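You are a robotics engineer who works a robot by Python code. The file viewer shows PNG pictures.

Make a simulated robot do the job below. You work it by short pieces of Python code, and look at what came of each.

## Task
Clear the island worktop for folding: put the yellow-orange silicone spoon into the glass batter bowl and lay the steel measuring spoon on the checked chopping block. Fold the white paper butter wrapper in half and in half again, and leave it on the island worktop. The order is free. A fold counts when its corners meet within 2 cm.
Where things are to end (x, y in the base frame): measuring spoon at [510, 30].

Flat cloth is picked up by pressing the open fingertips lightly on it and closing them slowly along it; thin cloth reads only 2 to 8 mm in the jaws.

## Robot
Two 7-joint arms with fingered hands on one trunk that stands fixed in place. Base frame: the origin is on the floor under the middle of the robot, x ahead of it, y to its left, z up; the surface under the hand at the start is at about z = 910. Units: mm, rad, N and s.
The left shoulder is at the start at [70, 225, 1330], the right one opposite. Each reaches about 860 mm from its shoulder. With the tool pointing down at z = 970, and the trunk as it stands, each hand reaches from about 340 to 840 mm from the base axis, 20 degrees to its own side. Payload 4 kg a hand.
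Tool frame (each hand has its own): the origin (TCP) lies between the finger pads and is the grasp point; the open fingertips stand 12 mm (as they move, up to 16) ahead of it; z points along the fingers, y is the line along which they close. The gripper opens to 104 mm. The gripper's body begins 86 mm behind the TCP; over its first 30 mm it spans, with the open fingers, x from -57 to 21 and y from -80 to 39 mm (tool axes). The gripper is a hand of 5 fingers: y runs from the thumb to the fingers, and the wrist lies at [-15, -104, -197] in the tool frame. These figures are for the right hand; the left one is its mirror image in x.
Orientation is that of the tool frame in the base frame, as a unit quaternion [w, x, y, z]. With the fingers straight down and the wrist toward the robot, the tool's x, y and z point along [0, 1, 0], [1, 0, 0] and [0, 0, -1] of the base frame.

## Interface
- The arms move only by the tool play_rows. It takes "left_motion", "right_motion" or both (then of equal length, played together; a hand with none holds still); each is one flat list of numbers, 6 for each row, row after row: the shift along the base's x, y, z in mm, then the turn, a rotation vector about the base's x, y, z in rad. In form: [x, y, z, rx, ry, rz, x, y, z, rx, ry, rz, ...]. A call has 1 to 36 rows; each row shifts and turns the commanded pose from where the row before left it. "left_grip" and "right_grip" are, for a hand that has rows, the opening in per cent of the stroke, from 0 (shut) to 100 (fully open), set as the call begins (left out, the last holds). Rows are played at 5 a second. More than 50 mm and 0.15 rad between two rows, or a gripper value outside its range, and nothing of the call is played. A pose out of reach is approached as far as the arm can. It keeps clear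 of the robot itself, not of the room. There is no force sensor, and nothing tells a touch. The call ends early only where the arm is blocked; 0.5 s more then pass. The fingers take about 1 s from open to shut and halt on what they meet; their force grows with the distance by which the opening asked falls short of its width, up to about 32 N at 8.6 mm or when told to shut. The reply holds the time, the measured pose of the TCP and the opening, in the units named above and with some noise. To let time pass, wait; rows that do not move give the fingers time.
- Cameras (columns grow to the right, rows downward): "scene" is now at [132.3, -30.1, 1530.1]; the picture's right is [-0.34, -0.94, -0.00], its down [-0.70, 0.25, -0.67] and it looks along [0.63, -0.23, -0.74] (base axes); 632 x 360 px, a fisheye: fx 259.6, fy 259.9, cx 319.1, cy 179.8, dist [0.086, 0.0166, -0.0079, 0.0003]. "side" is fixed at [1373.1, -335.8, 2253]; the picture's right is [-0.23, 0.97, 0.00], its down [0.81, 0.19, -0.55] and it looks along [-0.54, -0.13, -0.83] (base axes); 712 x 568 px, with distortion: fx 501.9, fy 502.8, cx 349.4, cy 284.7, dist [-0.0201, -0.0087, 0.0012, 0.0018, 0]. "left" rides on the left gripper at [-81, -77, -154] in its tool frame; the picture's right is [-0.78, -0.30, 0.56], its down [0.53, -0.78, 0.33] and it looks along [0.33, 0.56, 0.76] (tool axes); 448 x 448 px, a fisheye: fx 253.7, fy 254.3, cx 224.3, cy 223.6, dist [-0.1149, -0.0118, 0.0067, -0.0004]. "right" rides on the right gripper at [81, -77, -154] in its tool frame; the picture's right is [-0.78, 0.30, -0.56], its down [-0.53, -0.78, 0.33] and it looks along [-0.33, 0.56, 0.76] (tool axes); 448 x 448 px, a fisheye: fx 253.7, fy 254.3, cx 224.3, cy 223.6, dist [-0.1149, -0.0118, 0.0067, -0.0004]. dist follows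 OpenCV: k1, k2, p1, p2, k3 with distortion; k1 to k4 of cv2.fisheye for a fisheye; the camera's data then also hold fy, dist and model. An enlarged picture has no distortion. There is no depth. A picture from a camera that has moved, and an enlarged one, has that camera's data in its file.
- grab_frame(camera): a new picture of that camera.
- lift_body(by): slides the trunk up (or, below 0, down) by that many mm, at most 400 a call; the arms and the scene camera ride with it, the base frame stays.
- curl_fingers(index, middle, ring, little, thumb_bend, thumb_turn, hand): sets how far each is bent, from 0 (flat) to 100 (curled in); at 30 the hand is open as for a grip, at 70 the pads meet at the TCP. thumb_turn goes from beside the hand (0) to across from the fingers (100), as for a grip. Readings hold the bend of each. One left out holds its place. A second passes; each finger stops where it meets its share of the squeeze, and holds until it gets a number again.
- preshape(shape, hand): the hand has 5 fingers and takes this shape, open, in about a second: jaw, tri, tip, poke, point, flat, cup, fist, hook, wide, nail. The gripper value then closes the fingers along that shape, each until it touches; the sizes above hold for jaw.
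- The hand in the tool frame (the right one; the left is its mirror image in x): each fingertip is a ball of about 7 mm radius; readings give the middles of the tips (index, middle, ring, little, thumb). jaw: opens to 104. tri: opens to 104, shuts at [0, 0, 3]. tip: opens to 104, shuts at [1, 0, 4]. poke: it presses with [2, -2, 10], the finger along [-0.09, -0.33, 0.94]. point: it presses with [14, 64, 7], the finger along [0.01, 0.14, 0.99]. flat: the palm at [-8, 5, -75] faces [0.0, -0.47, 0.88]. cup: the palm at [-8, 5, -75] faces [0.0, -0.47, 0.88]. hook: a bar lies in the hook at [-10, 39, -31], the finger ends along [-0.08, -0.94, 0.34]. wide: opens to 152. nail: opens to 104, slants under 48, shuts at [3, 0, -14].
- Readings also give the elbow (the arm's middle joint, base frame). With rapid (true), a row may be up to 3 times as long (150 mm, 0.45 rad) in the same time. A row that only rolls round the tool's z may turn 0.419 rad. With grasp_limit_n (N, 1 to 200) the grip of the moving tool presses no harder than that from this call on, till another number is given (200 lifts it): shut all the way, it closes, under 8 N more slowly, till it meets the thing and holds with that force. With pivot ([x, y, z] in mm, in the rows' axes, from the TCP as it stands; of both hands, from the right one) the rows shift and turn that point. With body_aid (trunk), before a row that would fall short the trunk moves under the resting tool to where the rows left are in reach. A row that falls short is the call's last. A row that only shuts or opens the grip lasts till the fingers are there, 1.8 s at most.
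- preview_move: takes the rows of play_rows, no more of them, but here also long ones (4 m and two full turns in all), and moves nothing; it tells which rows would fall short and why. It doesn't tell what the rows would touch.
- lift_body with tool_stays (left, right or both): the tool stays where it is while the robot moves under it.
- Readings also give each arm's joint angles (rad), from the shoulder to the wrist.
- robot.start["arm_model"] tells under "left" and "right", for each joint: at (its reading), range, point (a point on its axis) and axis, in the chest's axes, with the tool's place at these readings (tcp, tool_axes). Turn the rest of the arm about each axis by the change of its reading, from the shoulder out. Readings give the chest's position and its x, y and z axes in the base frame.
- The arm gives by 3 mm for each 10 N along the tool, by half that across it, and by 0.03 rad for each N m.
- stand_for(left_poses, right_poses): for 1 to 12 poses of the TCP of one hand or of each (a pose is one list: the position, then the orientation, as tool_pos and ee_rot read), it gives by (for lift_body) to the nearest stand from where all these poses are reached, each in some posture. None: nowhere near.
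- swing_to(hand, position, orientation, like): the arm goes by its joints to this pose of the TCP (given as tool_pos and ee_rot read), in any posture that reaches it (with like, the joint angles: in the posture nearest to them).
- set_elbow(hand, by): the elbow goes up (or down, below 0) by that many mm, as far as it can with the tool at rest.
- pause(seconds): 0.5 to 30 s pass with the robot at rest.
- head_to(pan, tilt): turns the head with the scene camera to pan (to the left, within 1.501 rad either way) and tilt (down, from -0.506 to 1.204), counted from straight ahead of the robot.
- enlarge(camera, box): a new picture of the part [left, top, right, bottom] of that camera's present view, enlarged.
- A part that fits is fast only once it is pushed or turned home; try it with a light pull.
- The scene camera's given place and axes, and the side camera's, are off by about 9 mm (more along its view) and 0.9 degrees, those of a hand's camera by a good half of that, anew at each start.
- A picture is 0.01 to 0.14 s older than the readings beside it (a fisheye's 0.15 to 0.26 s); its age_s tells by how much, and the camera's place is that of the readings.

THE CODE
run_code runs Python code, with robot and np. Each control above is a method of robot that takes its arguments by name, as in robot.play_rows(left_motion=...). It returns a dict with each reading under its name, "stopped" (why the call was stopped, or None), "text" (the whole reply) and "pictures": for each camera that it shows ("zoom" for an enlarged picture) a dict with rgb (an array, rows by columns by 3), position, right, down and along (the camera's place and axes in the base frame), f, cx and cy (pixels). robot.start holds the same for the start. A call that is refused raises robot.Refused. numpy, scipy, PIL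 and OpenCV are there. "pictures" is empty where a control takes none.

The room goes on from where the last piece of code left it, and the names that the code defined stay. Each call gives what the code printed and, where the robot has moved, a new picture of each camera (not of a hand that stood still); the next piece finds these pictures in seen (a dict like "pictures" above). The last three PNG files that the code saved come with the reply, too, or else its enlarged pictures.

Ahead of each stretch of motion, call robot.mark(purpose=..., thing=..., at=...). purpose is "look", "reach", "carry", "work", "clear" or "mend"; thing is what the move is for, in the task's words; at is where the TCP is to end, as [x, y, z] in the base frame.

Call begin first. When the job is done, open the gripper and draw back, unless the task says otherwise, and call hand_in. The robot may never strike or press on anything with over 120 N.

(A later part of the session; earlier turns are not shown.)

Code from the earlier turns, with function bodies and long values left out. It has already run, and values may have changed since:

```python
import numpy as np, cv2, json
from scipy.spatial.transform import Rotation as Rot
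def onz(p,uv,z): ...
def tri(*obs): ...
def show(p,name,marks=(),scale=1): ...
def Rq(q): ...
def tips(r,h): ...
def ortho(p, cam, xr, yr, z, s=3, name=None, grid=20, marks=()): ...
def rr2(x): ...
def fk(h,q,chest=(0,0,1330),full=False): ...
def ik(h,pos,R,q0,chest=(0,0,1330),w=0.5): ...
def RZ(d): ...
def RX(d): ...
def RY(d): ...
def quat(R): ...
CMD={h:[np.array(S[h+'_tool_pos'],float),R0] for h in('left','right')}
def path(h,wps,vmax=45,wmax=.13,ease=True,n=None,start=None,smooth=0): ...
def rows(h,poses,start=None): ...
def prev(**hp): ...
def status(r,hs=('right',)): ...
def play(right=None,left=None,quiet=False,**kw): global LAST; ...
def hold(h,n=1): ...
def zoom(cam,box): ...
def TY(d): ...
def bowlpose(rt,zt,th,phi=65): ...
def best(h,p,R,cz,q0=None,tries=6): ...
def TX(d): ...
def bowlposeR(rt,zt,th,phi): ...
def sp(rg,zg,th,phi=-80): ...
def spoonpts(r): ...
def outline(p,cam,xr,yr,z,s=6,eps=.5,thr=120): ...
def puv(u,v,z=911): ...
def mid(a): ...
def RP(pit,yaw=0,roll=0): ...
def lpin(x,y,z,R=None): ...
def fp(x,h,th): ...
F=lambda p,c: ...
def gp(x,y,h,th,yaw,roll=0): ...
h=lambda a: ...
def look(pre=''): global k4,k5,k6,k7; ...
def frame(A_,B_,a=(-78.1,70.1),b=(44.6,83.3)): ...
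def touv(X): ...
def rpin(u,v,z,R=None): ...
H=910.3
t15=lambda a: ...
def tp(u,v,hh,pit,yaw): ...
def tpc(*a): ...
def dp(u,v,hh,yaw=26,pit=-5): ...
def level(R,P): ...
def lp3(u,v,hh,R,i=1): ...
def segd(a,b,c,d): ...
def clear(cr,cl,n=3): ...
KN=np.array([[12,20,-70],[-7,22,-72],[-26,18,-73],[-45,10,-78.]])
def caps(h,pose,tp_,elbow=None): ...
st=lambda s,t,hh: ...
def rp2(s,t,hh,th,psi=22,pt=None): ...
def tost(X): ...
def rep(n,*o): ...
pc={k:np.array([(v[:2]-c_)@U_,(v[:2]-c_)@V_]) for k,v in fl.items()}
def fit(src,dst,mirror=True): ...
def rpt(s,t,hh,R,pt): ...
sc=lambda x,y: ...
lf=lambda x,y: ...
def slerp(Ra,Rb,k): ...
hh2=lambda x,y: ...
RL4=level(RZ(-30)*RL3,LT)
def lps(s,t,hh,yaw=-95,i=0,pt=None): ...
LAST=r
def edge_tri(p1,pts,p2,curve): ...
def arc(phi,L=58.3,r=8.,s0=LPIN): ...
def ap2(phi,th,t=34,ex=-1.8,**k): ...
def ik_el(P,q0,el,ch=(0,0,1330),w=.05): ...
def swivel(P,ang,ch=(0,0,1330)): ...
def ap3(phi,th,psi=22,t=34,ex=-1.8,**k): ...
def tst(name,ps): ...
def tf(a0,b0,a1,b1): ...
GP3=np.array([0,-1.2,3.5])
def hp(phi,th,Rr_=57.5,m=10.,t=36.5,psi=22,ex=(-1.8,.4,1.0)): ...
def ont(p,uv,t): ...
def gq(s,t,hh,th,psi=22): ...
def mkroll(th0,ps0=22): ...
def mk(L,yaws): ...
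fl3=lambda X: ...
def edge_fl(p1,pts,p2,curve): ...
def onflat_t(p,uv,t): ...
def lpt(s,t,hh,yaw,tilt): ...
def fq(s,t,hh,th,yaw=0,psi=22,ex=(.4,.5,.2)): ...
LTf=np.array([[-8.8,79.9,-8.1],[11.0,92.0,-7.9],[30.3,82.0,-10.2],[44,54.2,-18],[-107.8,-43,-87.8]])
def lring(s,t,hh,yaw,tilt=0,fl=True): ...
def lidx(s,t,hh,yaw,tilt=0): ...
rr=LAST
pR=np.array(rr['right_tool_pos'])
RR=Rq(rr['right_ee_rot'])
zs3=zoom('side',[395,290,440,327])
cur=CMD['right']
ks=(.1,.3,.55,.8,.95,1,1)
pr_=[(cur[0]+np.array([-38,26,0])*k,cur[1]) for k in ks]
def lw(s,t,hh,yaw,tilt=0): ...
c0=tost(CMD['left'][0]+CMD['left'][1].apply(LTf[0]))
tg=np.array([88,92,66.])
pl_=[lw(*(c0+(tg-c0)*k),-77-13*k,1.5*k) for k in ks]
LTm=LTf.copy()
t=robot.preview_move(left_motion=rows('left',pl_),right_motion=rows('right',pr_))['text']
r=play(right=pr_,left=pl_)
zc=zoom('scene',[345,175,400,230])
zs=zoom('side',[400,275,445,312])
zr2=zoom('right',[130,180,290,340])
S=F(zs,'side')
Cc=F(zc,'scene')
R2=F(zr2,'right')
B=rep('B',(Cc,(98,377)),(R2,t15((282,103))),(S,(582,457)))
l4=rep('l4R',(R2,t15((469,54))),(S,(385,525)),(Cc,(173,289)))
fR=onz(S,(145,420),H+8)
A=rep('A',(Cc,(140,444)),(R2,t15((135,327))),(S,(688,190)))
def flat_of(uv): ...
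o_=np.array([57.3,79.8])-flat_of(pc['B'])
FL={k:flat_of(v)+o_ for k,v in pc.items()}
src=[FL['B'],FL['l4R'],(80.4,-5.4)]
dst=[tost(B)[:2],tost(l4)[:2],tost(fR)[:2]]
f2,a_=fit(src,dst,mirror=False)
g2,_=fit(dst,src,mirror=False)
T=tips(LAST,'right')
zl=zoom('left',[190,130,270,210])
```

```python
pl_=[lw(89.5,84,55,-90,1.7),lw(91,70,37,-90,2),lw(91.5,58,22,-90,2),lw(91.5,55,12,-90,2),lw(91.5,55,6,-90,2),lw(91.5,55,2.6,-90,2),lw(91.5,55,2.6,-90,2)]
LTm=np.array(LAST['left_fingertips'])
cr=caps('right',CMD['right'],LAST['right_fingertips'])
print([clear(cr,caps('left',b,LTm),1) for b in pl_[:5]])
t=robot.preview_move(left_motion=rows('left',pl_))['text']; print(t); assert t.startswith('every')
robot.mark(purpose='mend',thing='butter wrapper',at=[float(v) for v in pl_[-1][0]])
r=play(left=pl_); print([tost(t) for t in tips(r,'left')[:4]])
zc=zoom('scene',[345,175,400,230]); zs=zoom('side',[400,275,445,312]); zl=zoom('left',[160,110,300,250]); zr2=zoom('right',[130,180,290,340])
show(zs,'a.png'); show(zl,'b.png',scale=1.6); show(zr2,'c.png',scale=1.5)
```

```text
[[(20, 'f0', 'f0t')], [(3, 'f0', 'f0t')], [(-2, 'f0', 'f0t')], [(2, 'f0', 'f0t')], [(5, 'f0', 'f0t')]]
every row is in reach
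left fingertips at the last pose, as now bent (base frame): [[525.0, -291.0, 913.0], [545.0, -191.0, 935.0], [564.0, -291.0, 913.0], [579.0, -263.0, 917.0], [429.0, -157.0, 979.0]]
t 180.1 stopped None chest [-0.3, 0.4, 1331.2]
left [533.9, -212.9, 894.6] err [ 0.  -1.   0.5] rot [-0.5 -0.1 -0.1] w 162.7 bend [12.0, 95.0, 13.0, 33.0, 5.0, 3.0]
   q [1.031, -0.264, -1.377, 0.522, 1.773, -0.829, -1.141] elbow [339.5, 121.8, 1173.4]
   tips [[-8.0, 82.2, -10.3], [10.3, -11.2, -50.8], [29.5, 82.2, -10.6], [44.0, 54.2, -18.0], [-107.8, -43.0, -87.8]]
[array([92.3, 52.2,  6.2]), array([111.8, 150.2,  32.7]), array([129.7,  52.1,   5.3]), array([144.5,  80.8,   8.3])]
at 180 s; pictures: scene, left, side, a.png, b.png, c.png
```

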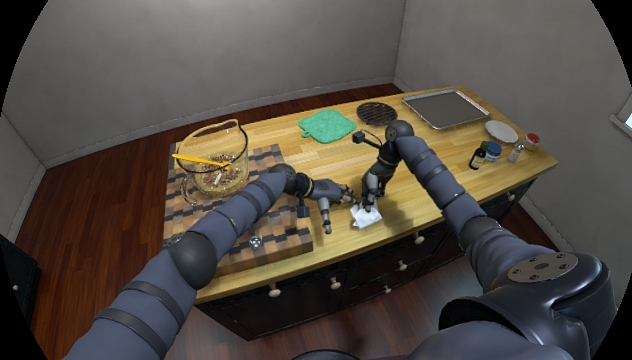

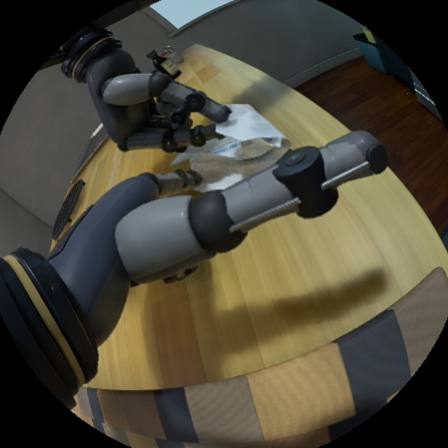

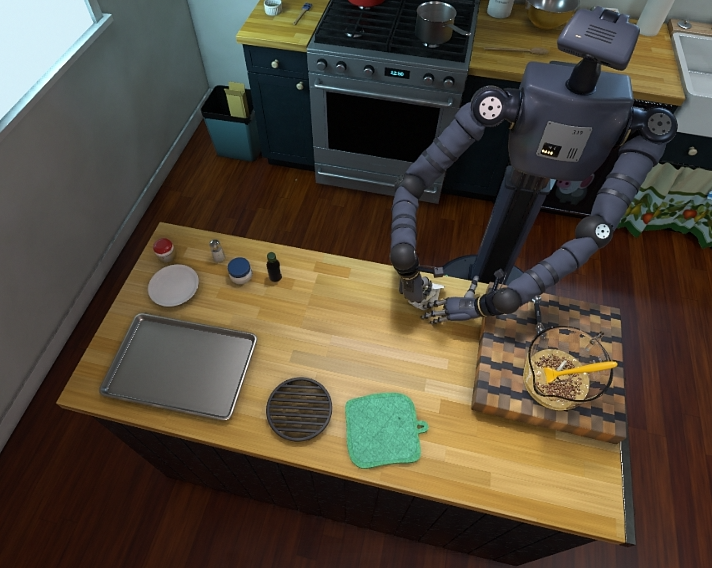

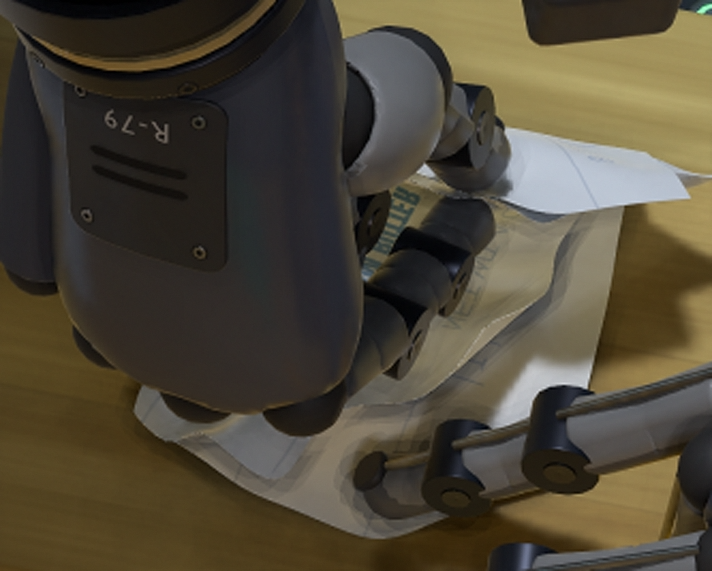

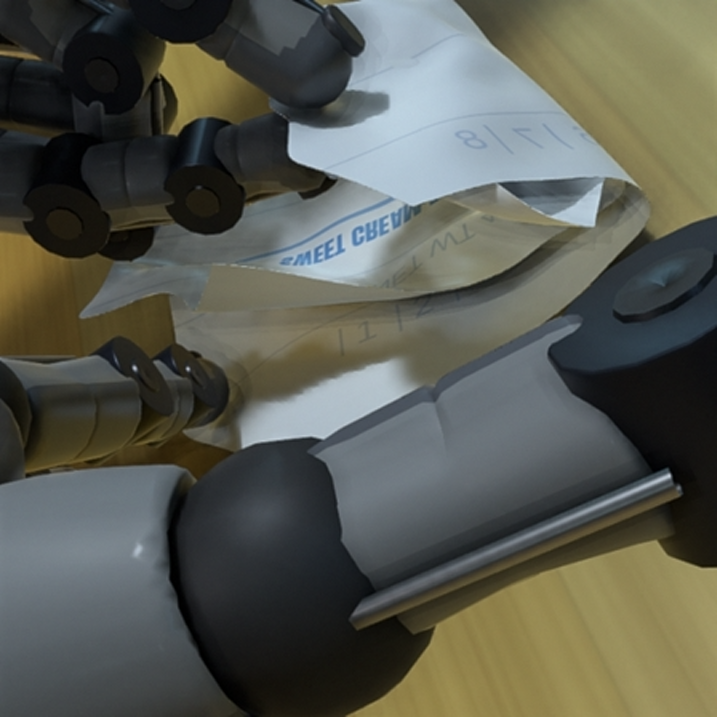

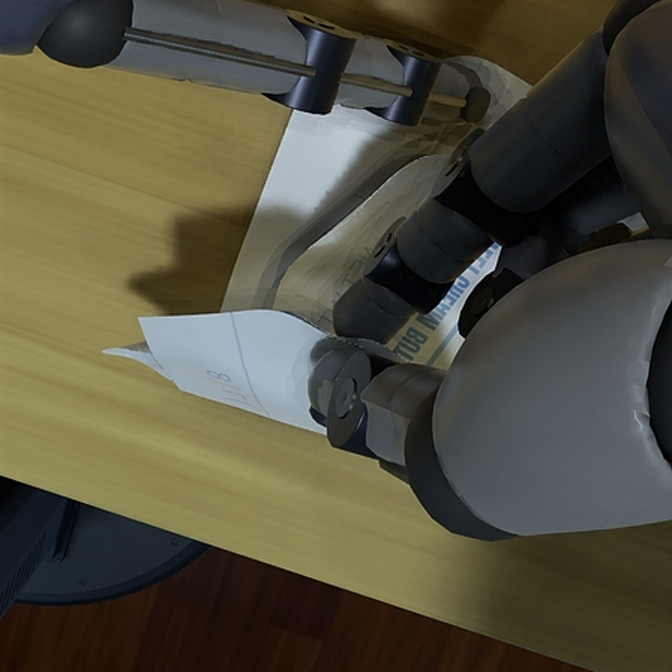

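```python
S=F(zs,'side'); Cc=F(zc,'scene'); Lf=F(zl,'left'); R2=F(zr2,'right')
show(zc,'a.png')
e1=onz(S,(372,539),H+1.5); fR=onz(S,(133,415),H+10); print(tost(e1),tost(fR))
print([tost(onz(S,p,H+3)) for p in [(590,388),(606,310),(622,215)]])
l4=rep('l4R',(Lf,lf(186,426)),(S,(365,539)))
```

```text
[102.   49.    1.5] [89.3 -2.8 10. ]
[array([57.1, 87.1,  3. ]), array([37.5, 87.8,  3. ]), array([13.4, 88. ,  3. ])]
l4R [ 535.  -297.6  910.3] sth [101.   47.4  -0. ] [0.4, 0.4]
at 180 s; pictures: a.png
```

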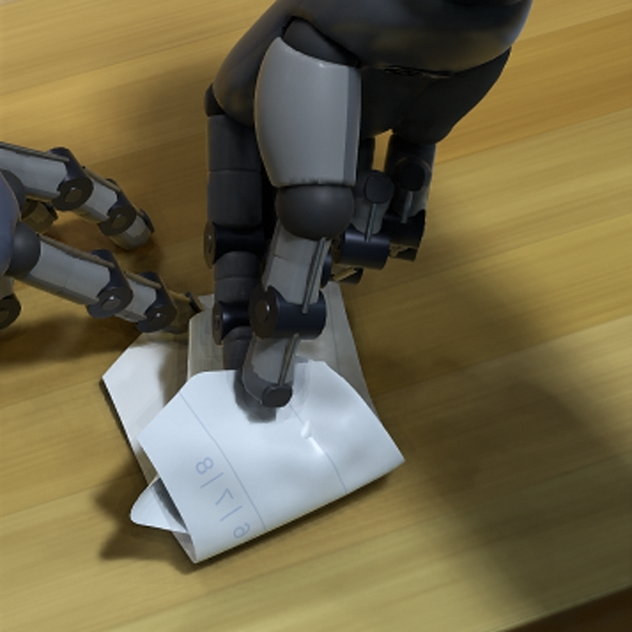

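```python
B=onz(Cc,(101,379),H+4); print(tost(B))
def setframe(Bw,ang):
    global f2,g2
    a=np.radians(ang); Rm=np.array([[np.cos(a),-np.sin(a)],[np.sin(a),np.cos(a)]]); Bw=np.array(Bw[:2],float); B0=np.array([57.3,79.8])
    f2=lambda p:(np.array(p[:2],float)-B0)@Rm.T+Bw; g2=lambda p:(np.array(p[:2],float)-Bw)@Rm+B0
setframe(tost(B),-2.7); print('l4R',g2(tost(l4)),'pin',g2((92.3,52.2)),'pinch',fl3((T[0]+T[4])/2))
def caps(h,pose,tp_,elbow=None):
    p,R=pose; m=np.array([-1,1,1.]) if h=='left' else np.ones(3); out=[]
    tp_=np.array(tp_,float)*m
    for i in range(4):
        k=KN[i]; t=tp_[i]; d=t-k; L=np.linalg.norm(d); b=np.sqrt(max((85/2)**2-(L/2)**2,0))*.62
        n=np.array([0,d[2],-d[1]]); n/=np.linalg.norm(n); mid=(k+t)/2+b*n
        out+=[('f%d'%i,k,mid,9.5),('f%dt'%i,mid,t,8)]
    tb=np.array([12,-35,-105.]); t=tp_[4]; mid=(tb+t)/2+([0,-14,0] if t[0]<50 else [0,0,0])
    out+=[('th',tb,mid,17),('tht',mid,t,9)]
    W=np.array([-15,-104,-197.])
    out+=[('palm',KN[0]+[-8,-8,-8],W,22),('palm2',KN[3]+[8,-8,-8],W,22),('cam',np.array([81,-77,-154.]),np.array([86,-86,-166.]),20),('stalk',np.array([86,-86,-166.]),np.array([0,-70,-160.]),8)]
    o=[(n,p+R.apply(a*m),p+R.apply(b*m),r) for n,a,b,r in out]
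    if elbow is not None: o.append(('arm',p+R.apply(W*m),np.array(elbow,float),38))
    return o
print([ (n,a.round(),b.round()) for n,a,b,r_ in caps('right',(np.zeros(3),Rot.identity()),LAST['right_fingertips'])[:2]])
g=fl3((T[0]+T[4])/2)
RD=[(g[0]+1.5,g[1]-.3,44,136),(28,g[1]-1.5,51,135),(33,39.5,58,134),(40,38,63,133),(47,36.8,64,133),(53,36,61.5,134),(57,35.6,56.5,135),(58.5,35.5,52,136),(58.5,35.5,52,136)]
def fq(s,t,hh,th,yaw=0,psi=22,ex=(-.6,.8,0)):
    x=f2((s,t)); R=RZ(yaw)*RY(th)*RZ(psi)*RP(90); return st(x[0]+ex[0],x[1]+ex[1],hh+ex[2])-R.apply(GP3),R
rd=mk(RD,np.linspace(-3,-6,len(RD)))
cl=caps('left',CMD['left'],LAST['left_fingertips'])
print([clear(caps('right',a,LAST['right_fingertips']),cl,1) for a in rd[::2]+mk([(60,35.5,30,141),(60,35.5,13,145)],[-8,-8])])
assert tst('D',rd)
robot.mark(purpose='work',thing='butter wrapper',at=[float(v) for v in rd[-1][0]])
r=play(right=rd)
T=tips(r,'right'); print(fl3((T[0]+T[4])/2),[tost(t) for t in tips(r,'left')[:3]])
zc=zoom('scene',[345,175,400,230]); zs=zoom('side',[400,275,445,312]); zl=zoom('left',[140,95,280,235]); zr2=zoom('right',[130,190,290,350])
show(zs,'a.png'); show(zc,'b.png'); show(zl,'c.png',scale=1.7)
```

```text
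[77.3 85.4  4. ]
l4R [82.8 43. ] pin [73.8 47.3] pinch [22.1 46.3 40.3]
[('f0', array([ 12.,  20., -70.]), array([  7.,  25., -31.])), ('f0t', array([  7.,  25., -31.]), array([1., 6., 4.]))]
[[(24, 'f0', 'f0t')], [(36, 'f0t', 'f0t')], [(37, 'f0t', 'f0t')], [(29, 'f0t', 'f0t')], [(25, 'f0t', 'f0t')], [(8, 'f0t', 'f0t')], [(-2, 'f0t', 'f0t')]]
D 9 every row is in reach
t 182.4 stopped None chest [0.5, 0.7, 1329.4]
right [515.3, -304.4, 963.0] err [ 2.5  0.3 -0.7] rot [ 0.1 -0.1  0. ] w 0.7 bend [70.0, 94.0, 96.0, 97.0, 70.0, 100.0]
   q [0.66, 0.625, -0.377, 1.229, 1.058, -1.778, 0.508] elbow [253.2, -414.5, 1127.1]
   tips [[1.1, 6.3, 4.0], [-9.0, -3.6, -47.9], [-25.4, -7.2, -57.2], [-36.8, -7.8, -62.9], [-1.0, -8.7, 2.9]]
[60.3 36.8 51.4] [array([92.2, 52.3,  5.9]), array([111.7, 150.3,  32.4]), array([129.6,  52.2,   5. ])]
at 182 s; pictures: scene, right, side, a.png, b.png, c.png
```

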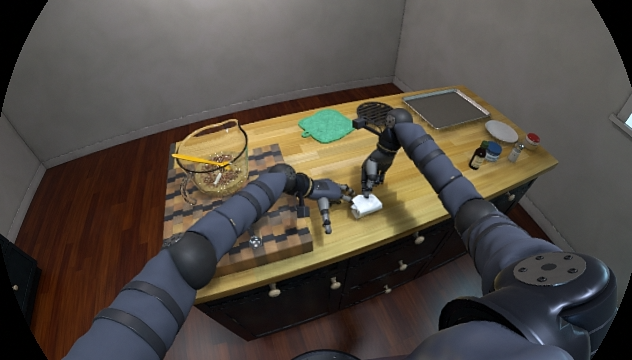

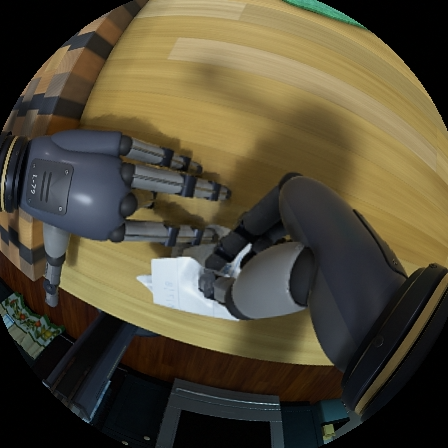

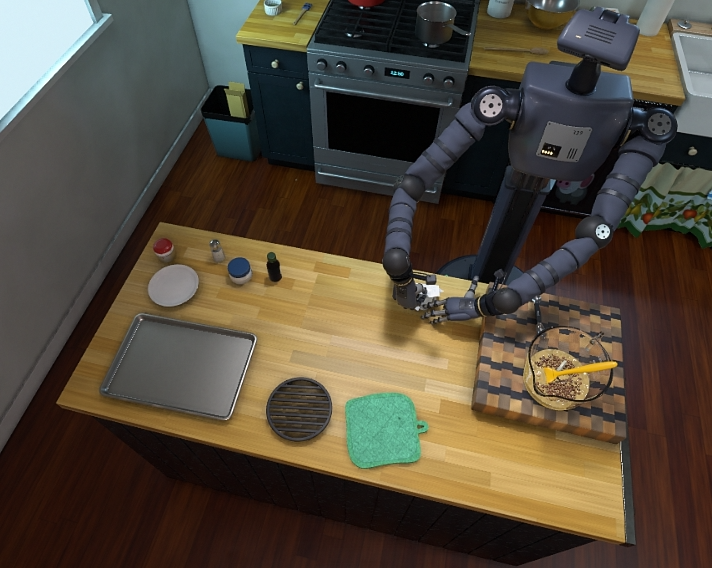

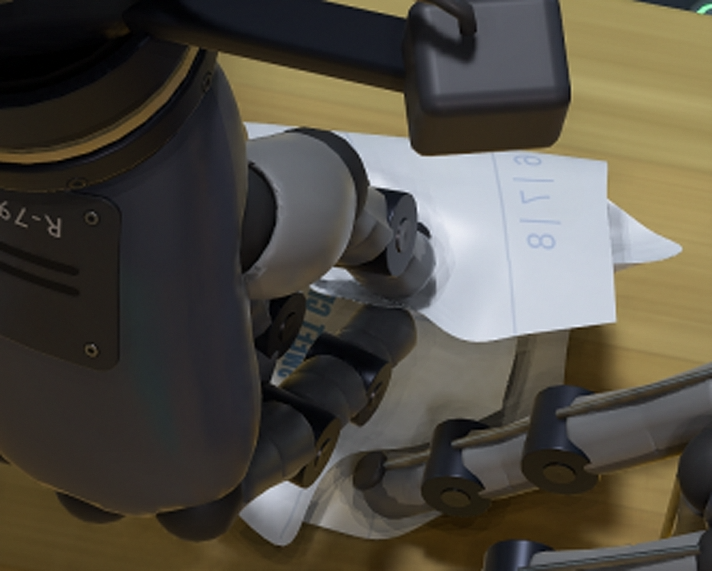

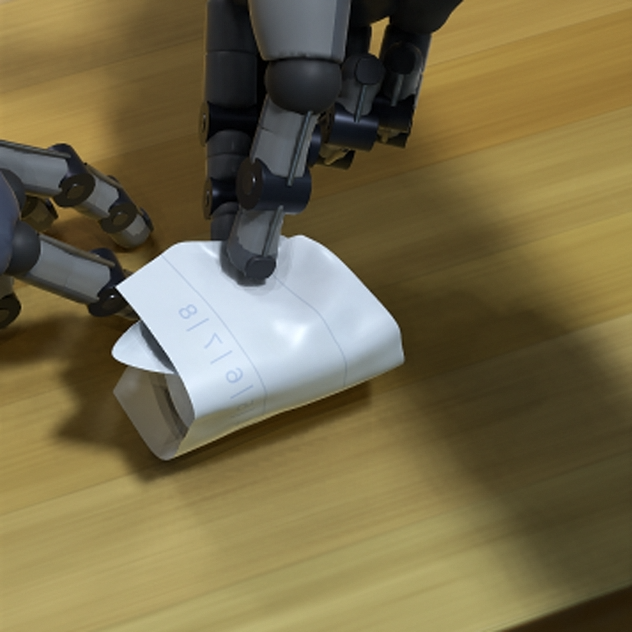

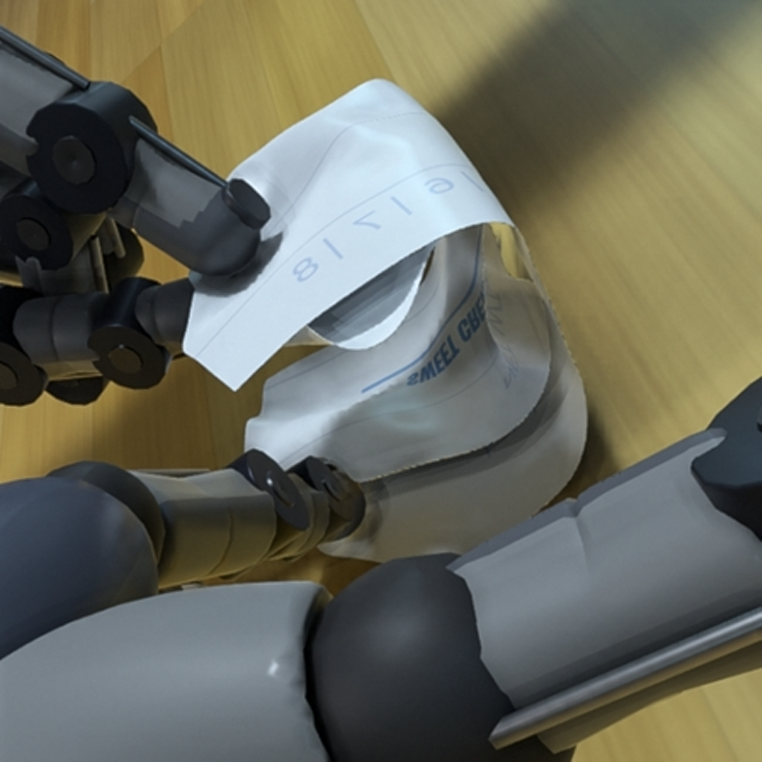

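```python
S=F(zs,'side'); Cc=F(zc,'scene'); Lf=F(zl,'left'); R2=F(zr2,'right'); l17=lambda x,y:(x/1.7,y/1.7)
B=onz(Cc,(113,392),H+1.5); print('B',tost(B))
l4=onz(Lf,l17(322,548),H+1); print('l4',tost(l4), tost(onz(S,(368,540),H+1)))
bR=onz(Lf,l17(362,392),H+3.5); print('blueR',tost(bR))
A=rep('A',(Cc,(115,287)),(S,(615,322)),(Lf,l17(236,391)))
C=rep('C',(S,(503,412)),(Lf,l17(363,480)))
tip=rep('toptip',(S,(478,342)),(Lf,l17(183,350)))
rep('tipR',(S,(283,546)),(Lf,l17(246,425)))
ff,a_=fit([FL['B'],(60,14.9)],[tost(B)[:2],tost(bR)[:2]],mirror=False); print(a_, 'open edge',[tost(onz(S,p,H+1.5)) for p in [(565,385),(569,335)]])
setframe(tost(B),a_); print('pin',g2((92.2,52.3)),'pinch',fl3((T[0]+T[4])/2),'A',fl3(A),'C',fl3(C),'tip',fl3(tip))
zl2=zoom('left',[180,135,235,190]); show(zl2,'a.png',scale=1.7)
```

```text
B [72.2 83.2  1.5]
l4 [100.2  50.8   1. ] [102.1  48.2   1. ]
blueR [80.5 17.3  3.5]
A [ 508.9 -258.6  966.3] sth [74.9 86.4 56. ] [0.8, 0.4, 0.8]
C [ 511.8 -275.5  930.6] sth [77.8 69.5 20.3] [0.3, 0.3]
toptip [ 519.4 -284.2  965.2] sth [85.4 60.8 54.9] [0.1, 0.1]
tipR [ 541.6 -317.6  924.6] sth [107.6  27.4  14.3] [8.0, 8.0]
4.796241863030199 open edge [array([56.5, 82.1,  1.5]), array([44.3, 81.3,  1.5])]
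pin [74.6 47.3] pinch [60.  38.5 51.4] A [60.3 82.8 56. ] C [61.7 65.7 20.3] tip [68.6 56.4 54.9]
at 182 s; pictures: a.png
```

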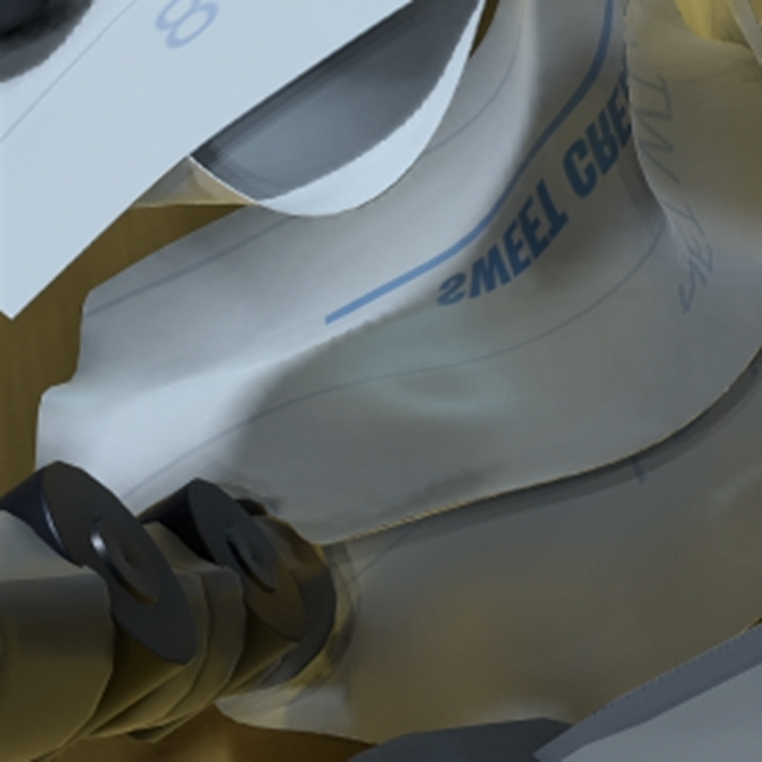

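```python
def fq(s,t,hh,th,yaw=0,psi=22,ex=(-2.,0,.4)):
    x=f2((s,t)); R=RZ(yaw)*RY(th)*RZ(psi)*RP(90); return st(x[0]+ex[0],x[1]+ex[1],hh+ex[2])-R.apply(GP3),R
RE=[(59.8,37.7,48.5,137),(59.6,36.3,42,139),(59.3,35,35,141),(59,34.3,29,142.5),(59,34,26,143),(59,34,26,143)]
re_=mk(RE,np.linspace(-6,-8,len(RE)))
tst('E+',re_+mk([(59,34,19,144),(59,34,14,144)],[-8,-8])); assert tst('E',re_)
robot.mark(purpose='work',thing='butter wrapper',at=[float(v) for v in fq(59,34,14,144,-8)[0]])
r=play(right=re_)
T=tips(r,'right'); print(fl3((T[0]+T[4])/2),tost(T[0]),[tost(t) for t in tips(r,'left')[:1]])
zc=zoom('scene',[345,175,400,230]); zs=zoom('side',[400,275,445,312]); zl=zoom('left',[140,95,280,235]); zr2=zoom('right',[130,190,290,350])
show(zs,'a.png'); show(zc,'b.png'); show(zl,'c.png',scale=1.7)
```

```text
E+ 8 every row is in reach
E 6 every row is in reach
t 184.1 stopped None chest [0.7, 0.5, 1329.3]
right [514.8, -309.8, 937.8] err [ 2.  -0.7  0.1] rot [0.1 0.2 0.2] w 0.7 bend [70.0, 94.0, 96.0, 97.0, 70.0, 100.0]
   q [0.726, 0.569, -0.421, 1.009, 1.04, -1.798, 0.463] elbow [271.5, -397.0, 1128.9]
   tips [[1.1, 6.3, 4.0], [-9.0, -3.6, -47.9], [-25.4, -7.2, -57.2], [-36.8, -7.8, -62.9], [-1.0, -8.7, 2.9]]
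[58.9 33.3 26.6] [82.3 37.6 20.5] [array([92.2, 52.4,  5.7])]
at 184 s; pictures: scene, right, side, a.png, b.png, c.png
```

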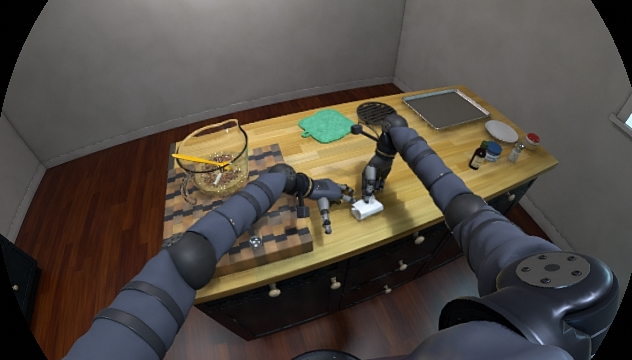

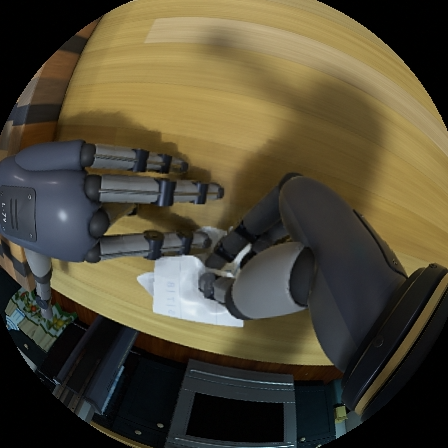

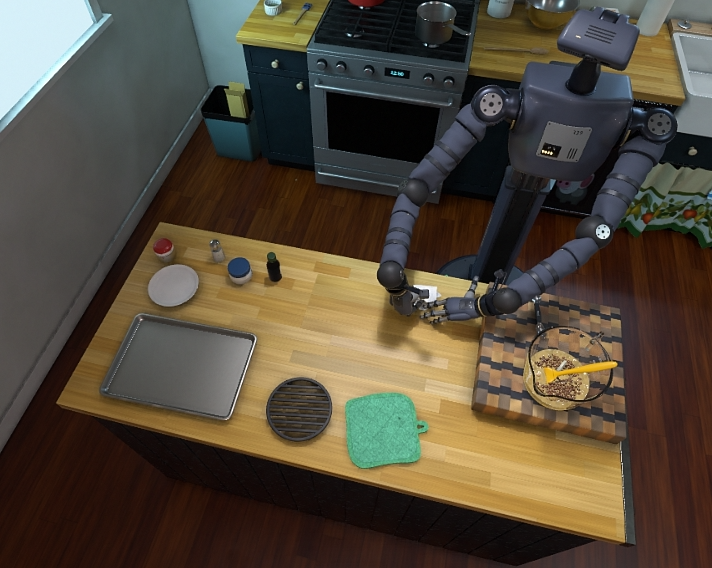

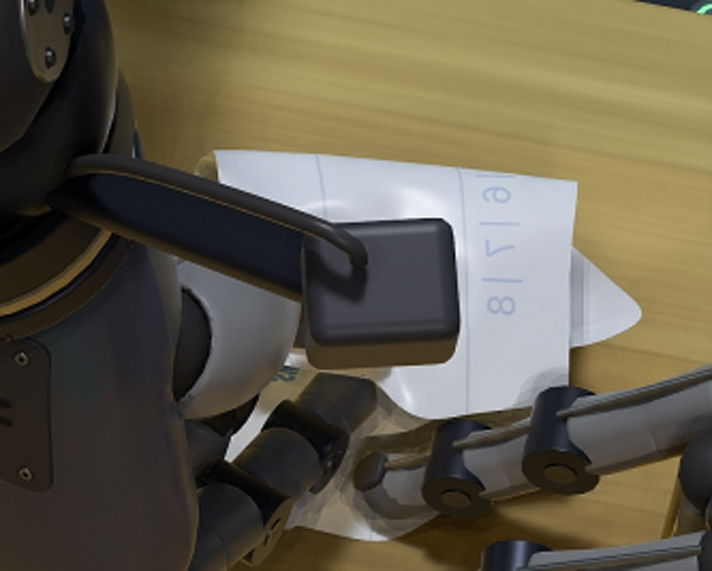

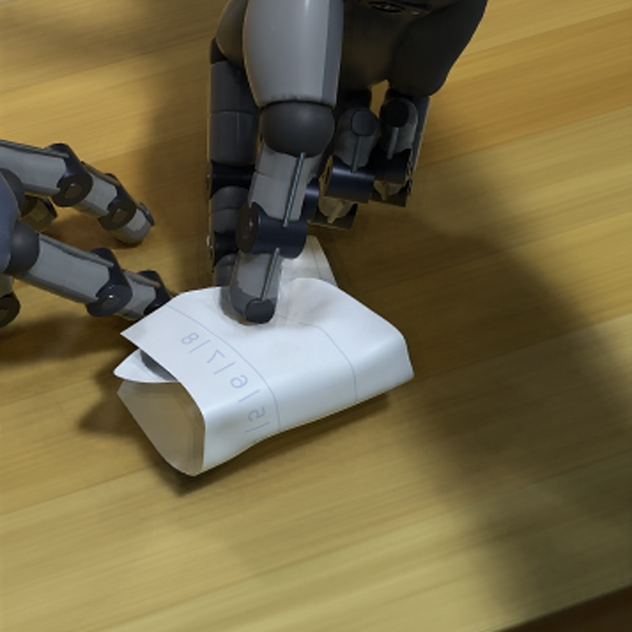

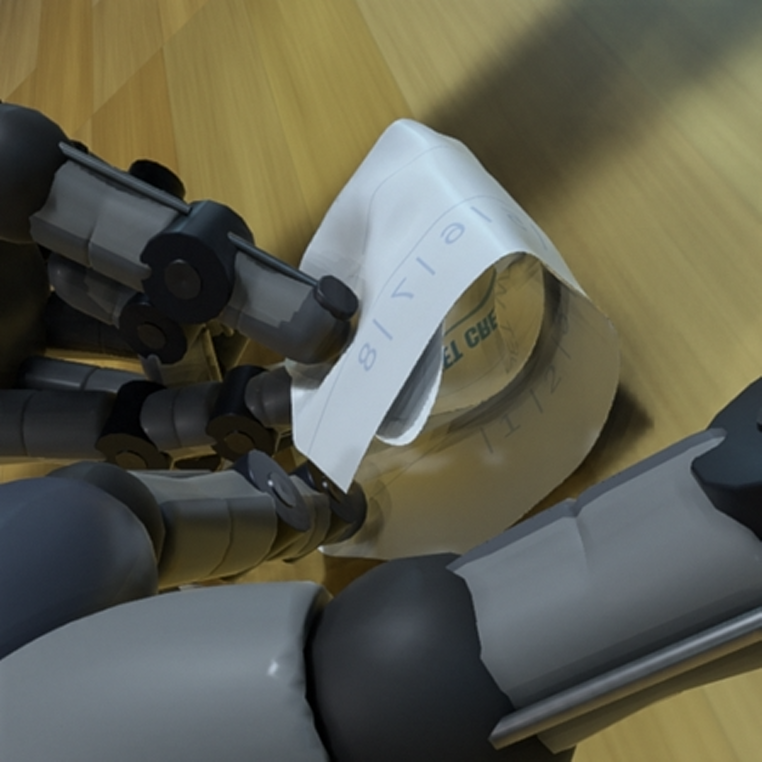

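```python
S=F(zs,'side'); Cc=F(zc,'scene'); Lf=F(zl,'left'); R2=F(zr2,'right')
print('B',[tost(onz(Cc,(117,391),H+k)) for k in (1.5,4,7)])
A=rep('A',(Cc,(120,333)),(Lf,l17(346,492))); print(fl3(A))
tip=rep('toptip',(S,(432,418)),(Lf,l17(296,445))); print(fl3(tip))
print('l4',tost(onz(Lf,l17(320,550),H+1)), tost(onz(S,(372,541),H+1)))
print('open edge'); edge_fl(Cc,[(150,357),(175,378),(192,396),(203,413),(205,435),(204,460),(197,473),(185,473),(160,447),(135,415)],Lf,np.array([(346,492),(380,425),(430,340),(470,285),(505,257),(525,253),(550,268),(590,300),(615,335),(618,375),(605,425),(575,470),(520,520),(480,545)])/1.7)
print('closed edge'); edge_fl(Cc,[(340,285),(365,305),(390,322),(403,335),(409,355),(413,377)],Lf,np.array([(305,245),(335,200),(365,165),(392,125),(405,119),(430,127),(460,142),(480,165)])/1.7)
show(zr2,'a.png',scale=1.5)
```

```text
B [array([72.1, 81.8,  1.5]), array([70.6, 82.8,  4. ]), array([68.7, 83.9,  7. ])]
A [ 510.5 -263.6  938.4] sth [76.5 81.4 28.1] [0.7, 0.7]
[61.4 77.6 28.1]
toptip [ 520.2 -289.3  936. ] sth [86.2 55.7 25.7] [0.1, 0.1]
[69.  51.2 25.7]
l4 [100.8  51.1   1. ] [102.1  49.1   1. ]
open edge
(150, 357) [43.6 77.7 36.5] [0.1, 0.1]
(175, 378) [31.5 76.3 39.9] [0.1, 0.1]
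(192, 396) [22.8 75.7 40.9] [0.1, 0.1]
(203, 413) [ 52.6  45.7 -24.7] [0.0, 0.0]
(205, 435) [ 41.7  52.  -19.2] [0.0, 0.0]
(204, 460) [13.5 74.1 18.3] [0.0, 0.0]
(197, 473) [16.  73.7  8.8] [0.8, 0.8]
(185, 473) [16.  78.4 12.2] [1.0, 1.0]
(160, 447) [14.2 91.  35. ] [0.1, 0.1]
(135, 415) [46.2 78.   1.9] [0.0, 0.0]
closed edge
(340, 285) [44.2  7.8 34. ] [0.1, 0.1]
(365, 305) [33.1  6.  35.5] [0.1, 0.1]
(390, 322) [23.7  3.1 36.3] [0.1, 0.1]
(403, 335) [18.8  1.2 34.6] [0.0, 0.0]
(409, 355) [15.2  0.1 28. ] [0.0, 0.0]
(413, 377) [12.6 -1.7 18.6] [0.1, 0.1]
at 184 s; pictures: a.png
```

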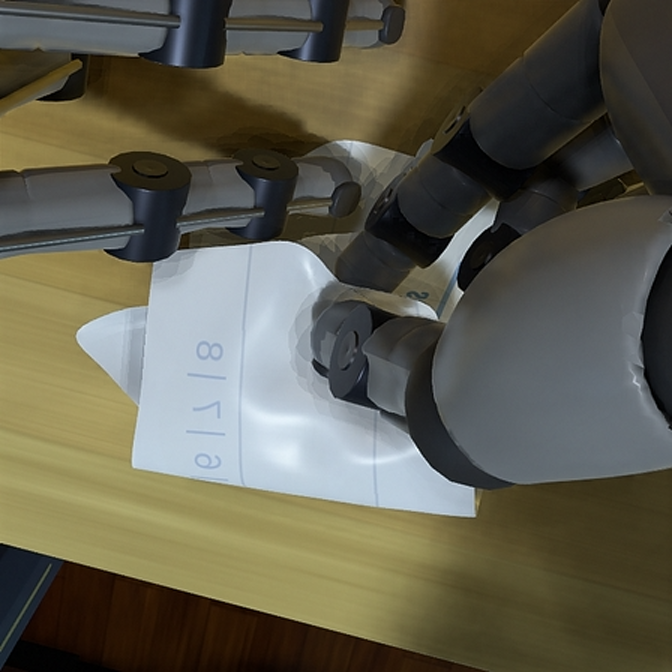

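```python
re_=mk([(59,34.4,22,143.5),(59,34.6,17.5,144),(59,34.7,13.8,144),(59,34.7,13.8,144)],[-8]*4)
r=play(right=re_)
T=tips(r,'right'); print(fl3((T[0]+T[4])/2),tost(T[0]),tost(T[4]),[tost(t) for t in tips(r,'left')[:1]])
zc=zoom('scene',[345,175,400,230]); zs=zoom('side',[400,275,445,312]); zl=zoom('left',[140,95,280,235]); zr2=zoom('right',[130,190,290,350])
show(zr2,'a.png',scale=1.5); show(zc,'b.png'); show(zl,'c.png',scale=1.7)
```

```text
t 185.4 stopped None chest [-1.6, 0.4, 1329.0]
right [515.2, -309.1, 927.7] err [ 2.4 -0.7  2.3] rot [-0.  -0.5  0.3] w 0.7 bend [70.0, 94.0, 96.0, 97.0, 70.0, 100.0]
   q [0.731, 0.557, -0.429, 0.97, 1.031, -1.778, 0.445] elbow [272.5, -394.6, 1132.2]
   tips [[1.1, 6.3, 4.0], [-9.8, -5.1, -49.1], [-25.4, -7.2, -57.2], [-36.8, -7.8, -62.9], [-1.0, -8.7, 2.9]]
[59.4 34.  16.5] [82.6 38.3 10.4] [73.7 37.1 22.6] [array([91.9, 52.7,  5.7])]
at 185 s; pictures: scene, right, side, a.png, b.png, c.png
```

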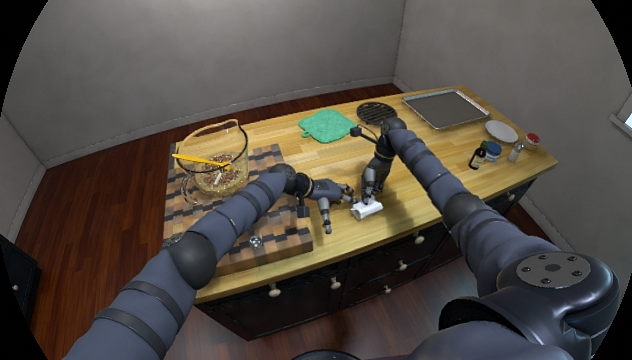

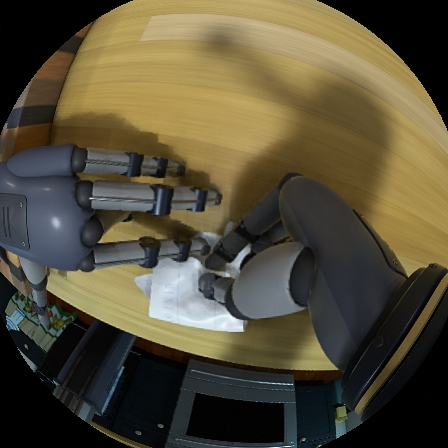

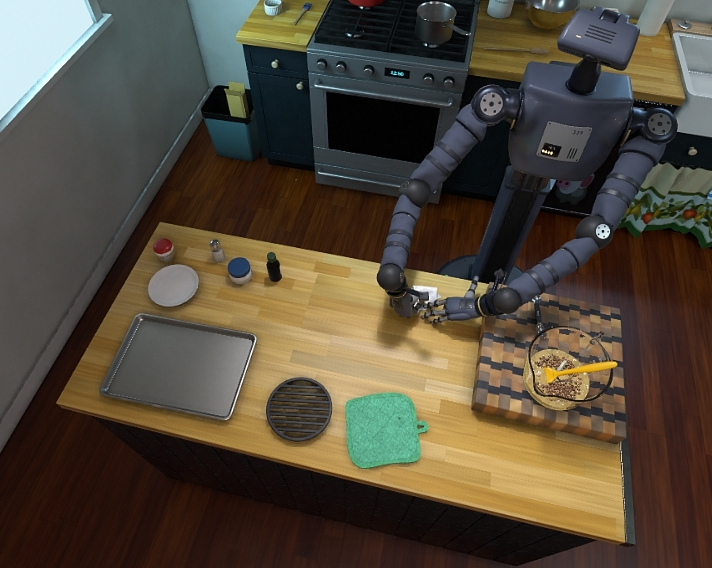

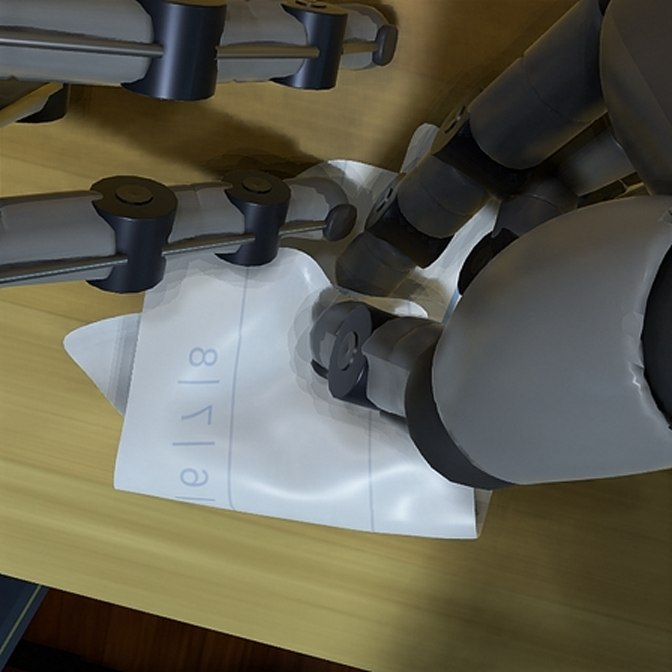

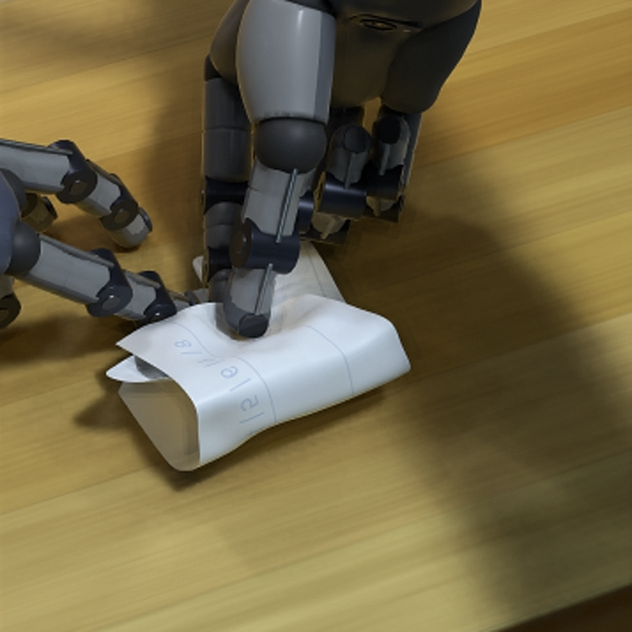

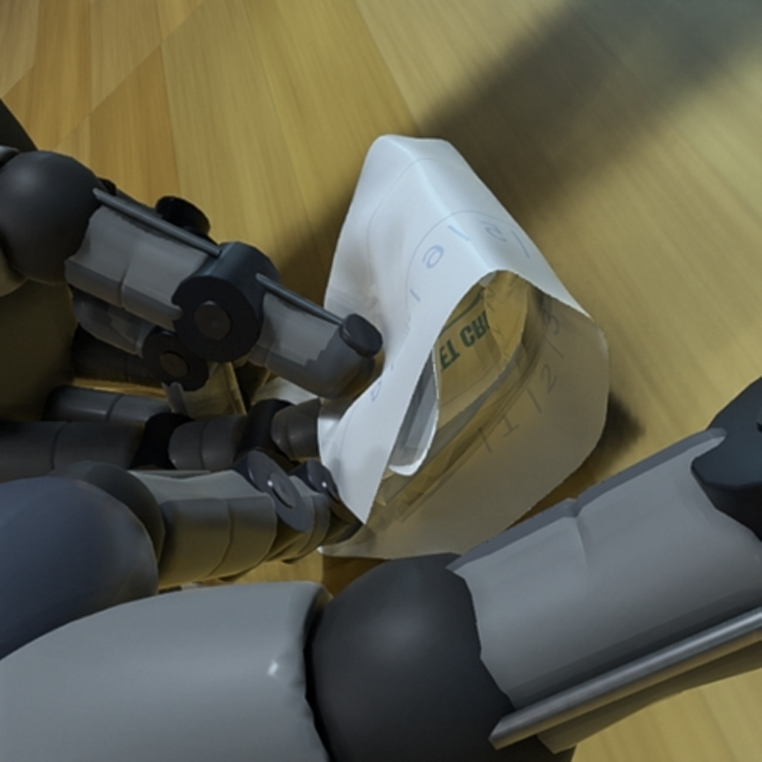

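```python
IT=np.array([1.1,6.3,4.0]); cur=CMD['right']; pt=cur[0]+cur[1].apply(IT)
R=RZ(-8)*RY(140)*RZ(22)*RP(90); P=(pt-R.apply(IT)+[0,0,-.3],R)
r=play(right=[P,P])
T=tips(r,'right'); print(fl3((T[0]+T[4])/2),tost(T[0]),tost(T[4]))
zc=zoom('scene',[345,175,400,230]); zl=zoom('left',[140,95,280,235]); zs=zoom('side',[400,275,445,312])
show(zs,'a.png'); show(zc,'b.png'); show(zl,'c.png',scale=1.7)
```

```text
t 186.3 stopped None chest [-1.3, 0.2, 1328.9]
right [514.8, -308.1, 925.2] err [2.5 0.2 0.2] rot [-0.1 -0.2  0.1] w 0.7 bend [70.0, 94.0, 96.0, 97.0, 70.0, 100.0]
   q [0.672, 0.583, -0.405, 1.075, 1.03, -1.737, 0.468] elbow [258.5, -401.8, 1122.3]
   tips [[1.1, 6.3, 4.0], [-8.7, -4.1, -49.4], [-25.4, -7.2, -57.2], [-36.8, -7.8, -62.9], [-1.0, -8.7, 2.9]]
[59.2 35.  13.8] [82.7 39.2  8. ] [72.9 38.2 19.6]
at 186 s; pictures: scene, right, side, a.png, b.png, c.png
```

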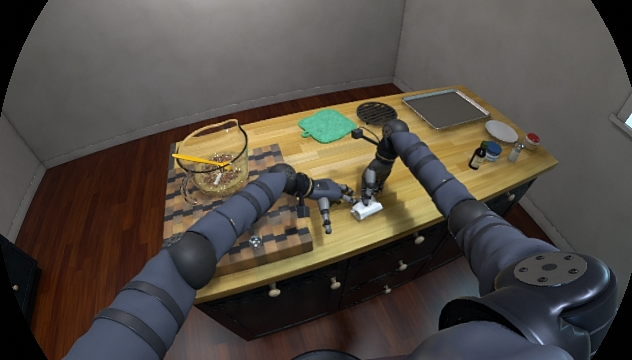

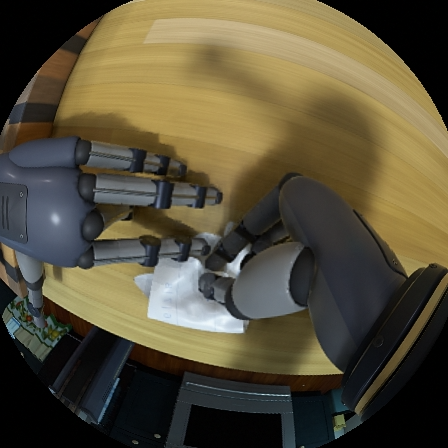

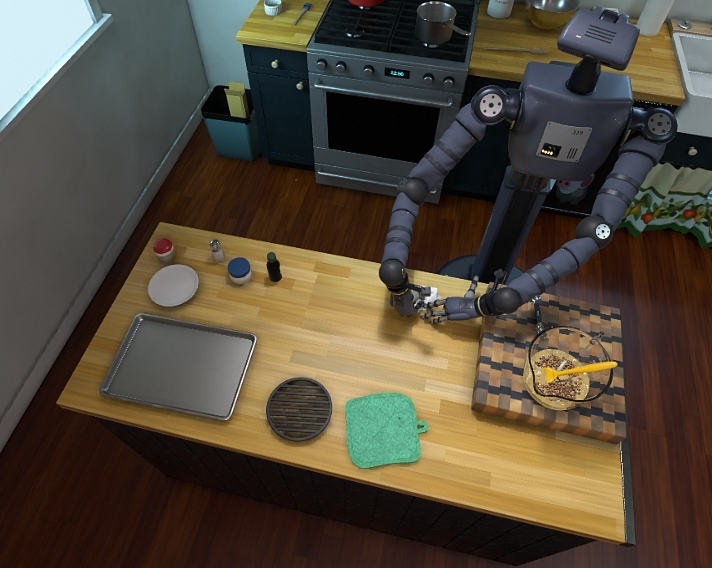

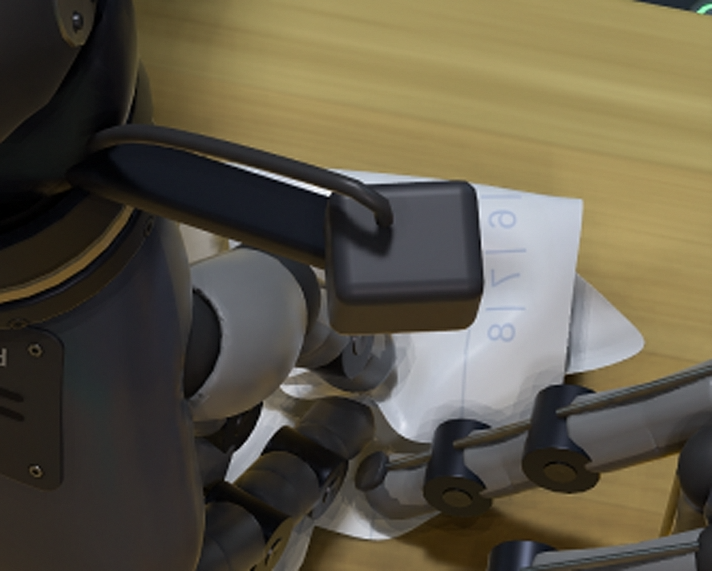

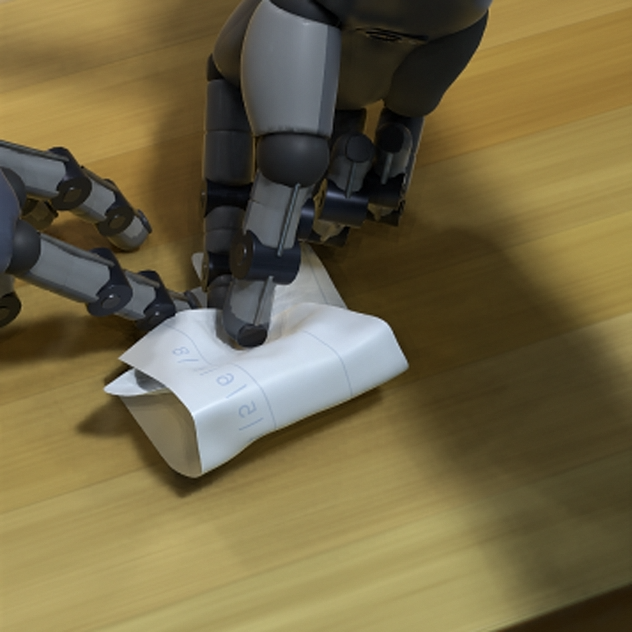

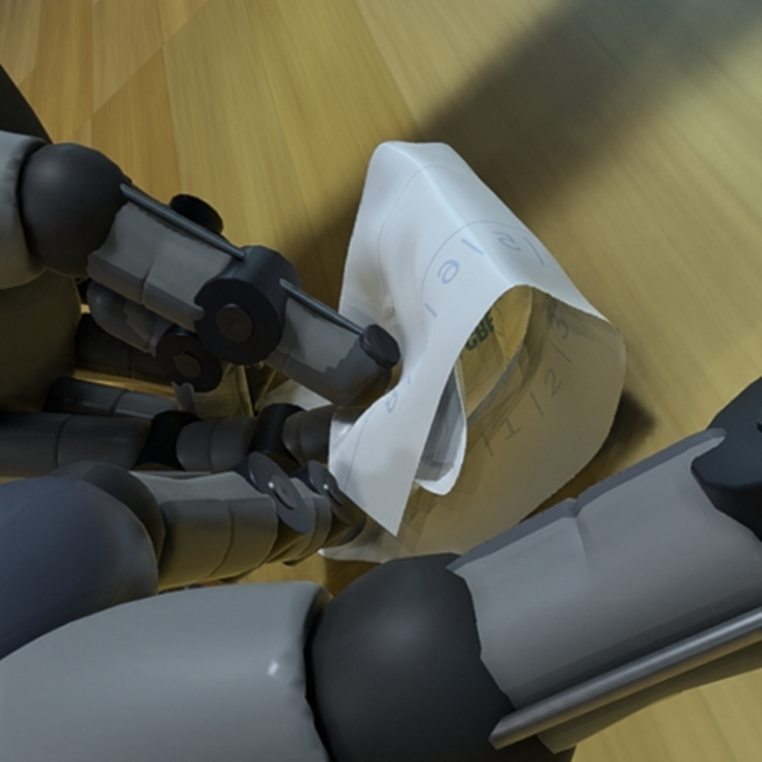

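```python
cur=CMD['right']; pt=cur[0]+cur[1].apply(IT)
R=RZ(-8)*RY(138)*RZ(22)*RP(90); P=(pt-R.apply(IT)+[0,0,-2.6],R)
r=play(right=[P,P])
T=tips(r,'right'); print(fl3((T[0]+T[4])/2),tost(T[0]),tost(T[4]))
zc=zoom('scene',[345,175,400,230]); zl=zoom('left',[140,95,280,235]); zs=zoom('side',[400,275,445,312]); zr2=zoom('right',[130,190,290,350])
show(zr2,'a.png',scale=1.5); show(zc,'b.png'); show(zl,'c.png',scale=1.7)
```

```text
t 187.2 stopped None chest [-1.8, 0.4, 1329.0]
right [513.9, -308.1, 925.0] err [1.8 0.2 2.6] rot [-0.1 -0.2 -0. ] w 0.7 bend [70.0, 94.0, 96.0, 97.0, 70.0, 100.0]
   q [0.649, 0.593, -0.394, 1.112, 1.03, -1.712, 0.471] elbow [257.3, -399.3, 1119.0]
   tips [[1.1, 6.3, 4.0], [-9.0, -5.2, -48.9], [-25.4, -7.2, -57.2], [-36.8, -7.8, -62.9], [-1.0, -8.7, 2.9]]
[58.4 35.1 13.4] [82.  39.1  7.8] [71.9 38.2 19.1]
at 187 s; pictures: scene, side, a.png, b.png, c.png
```

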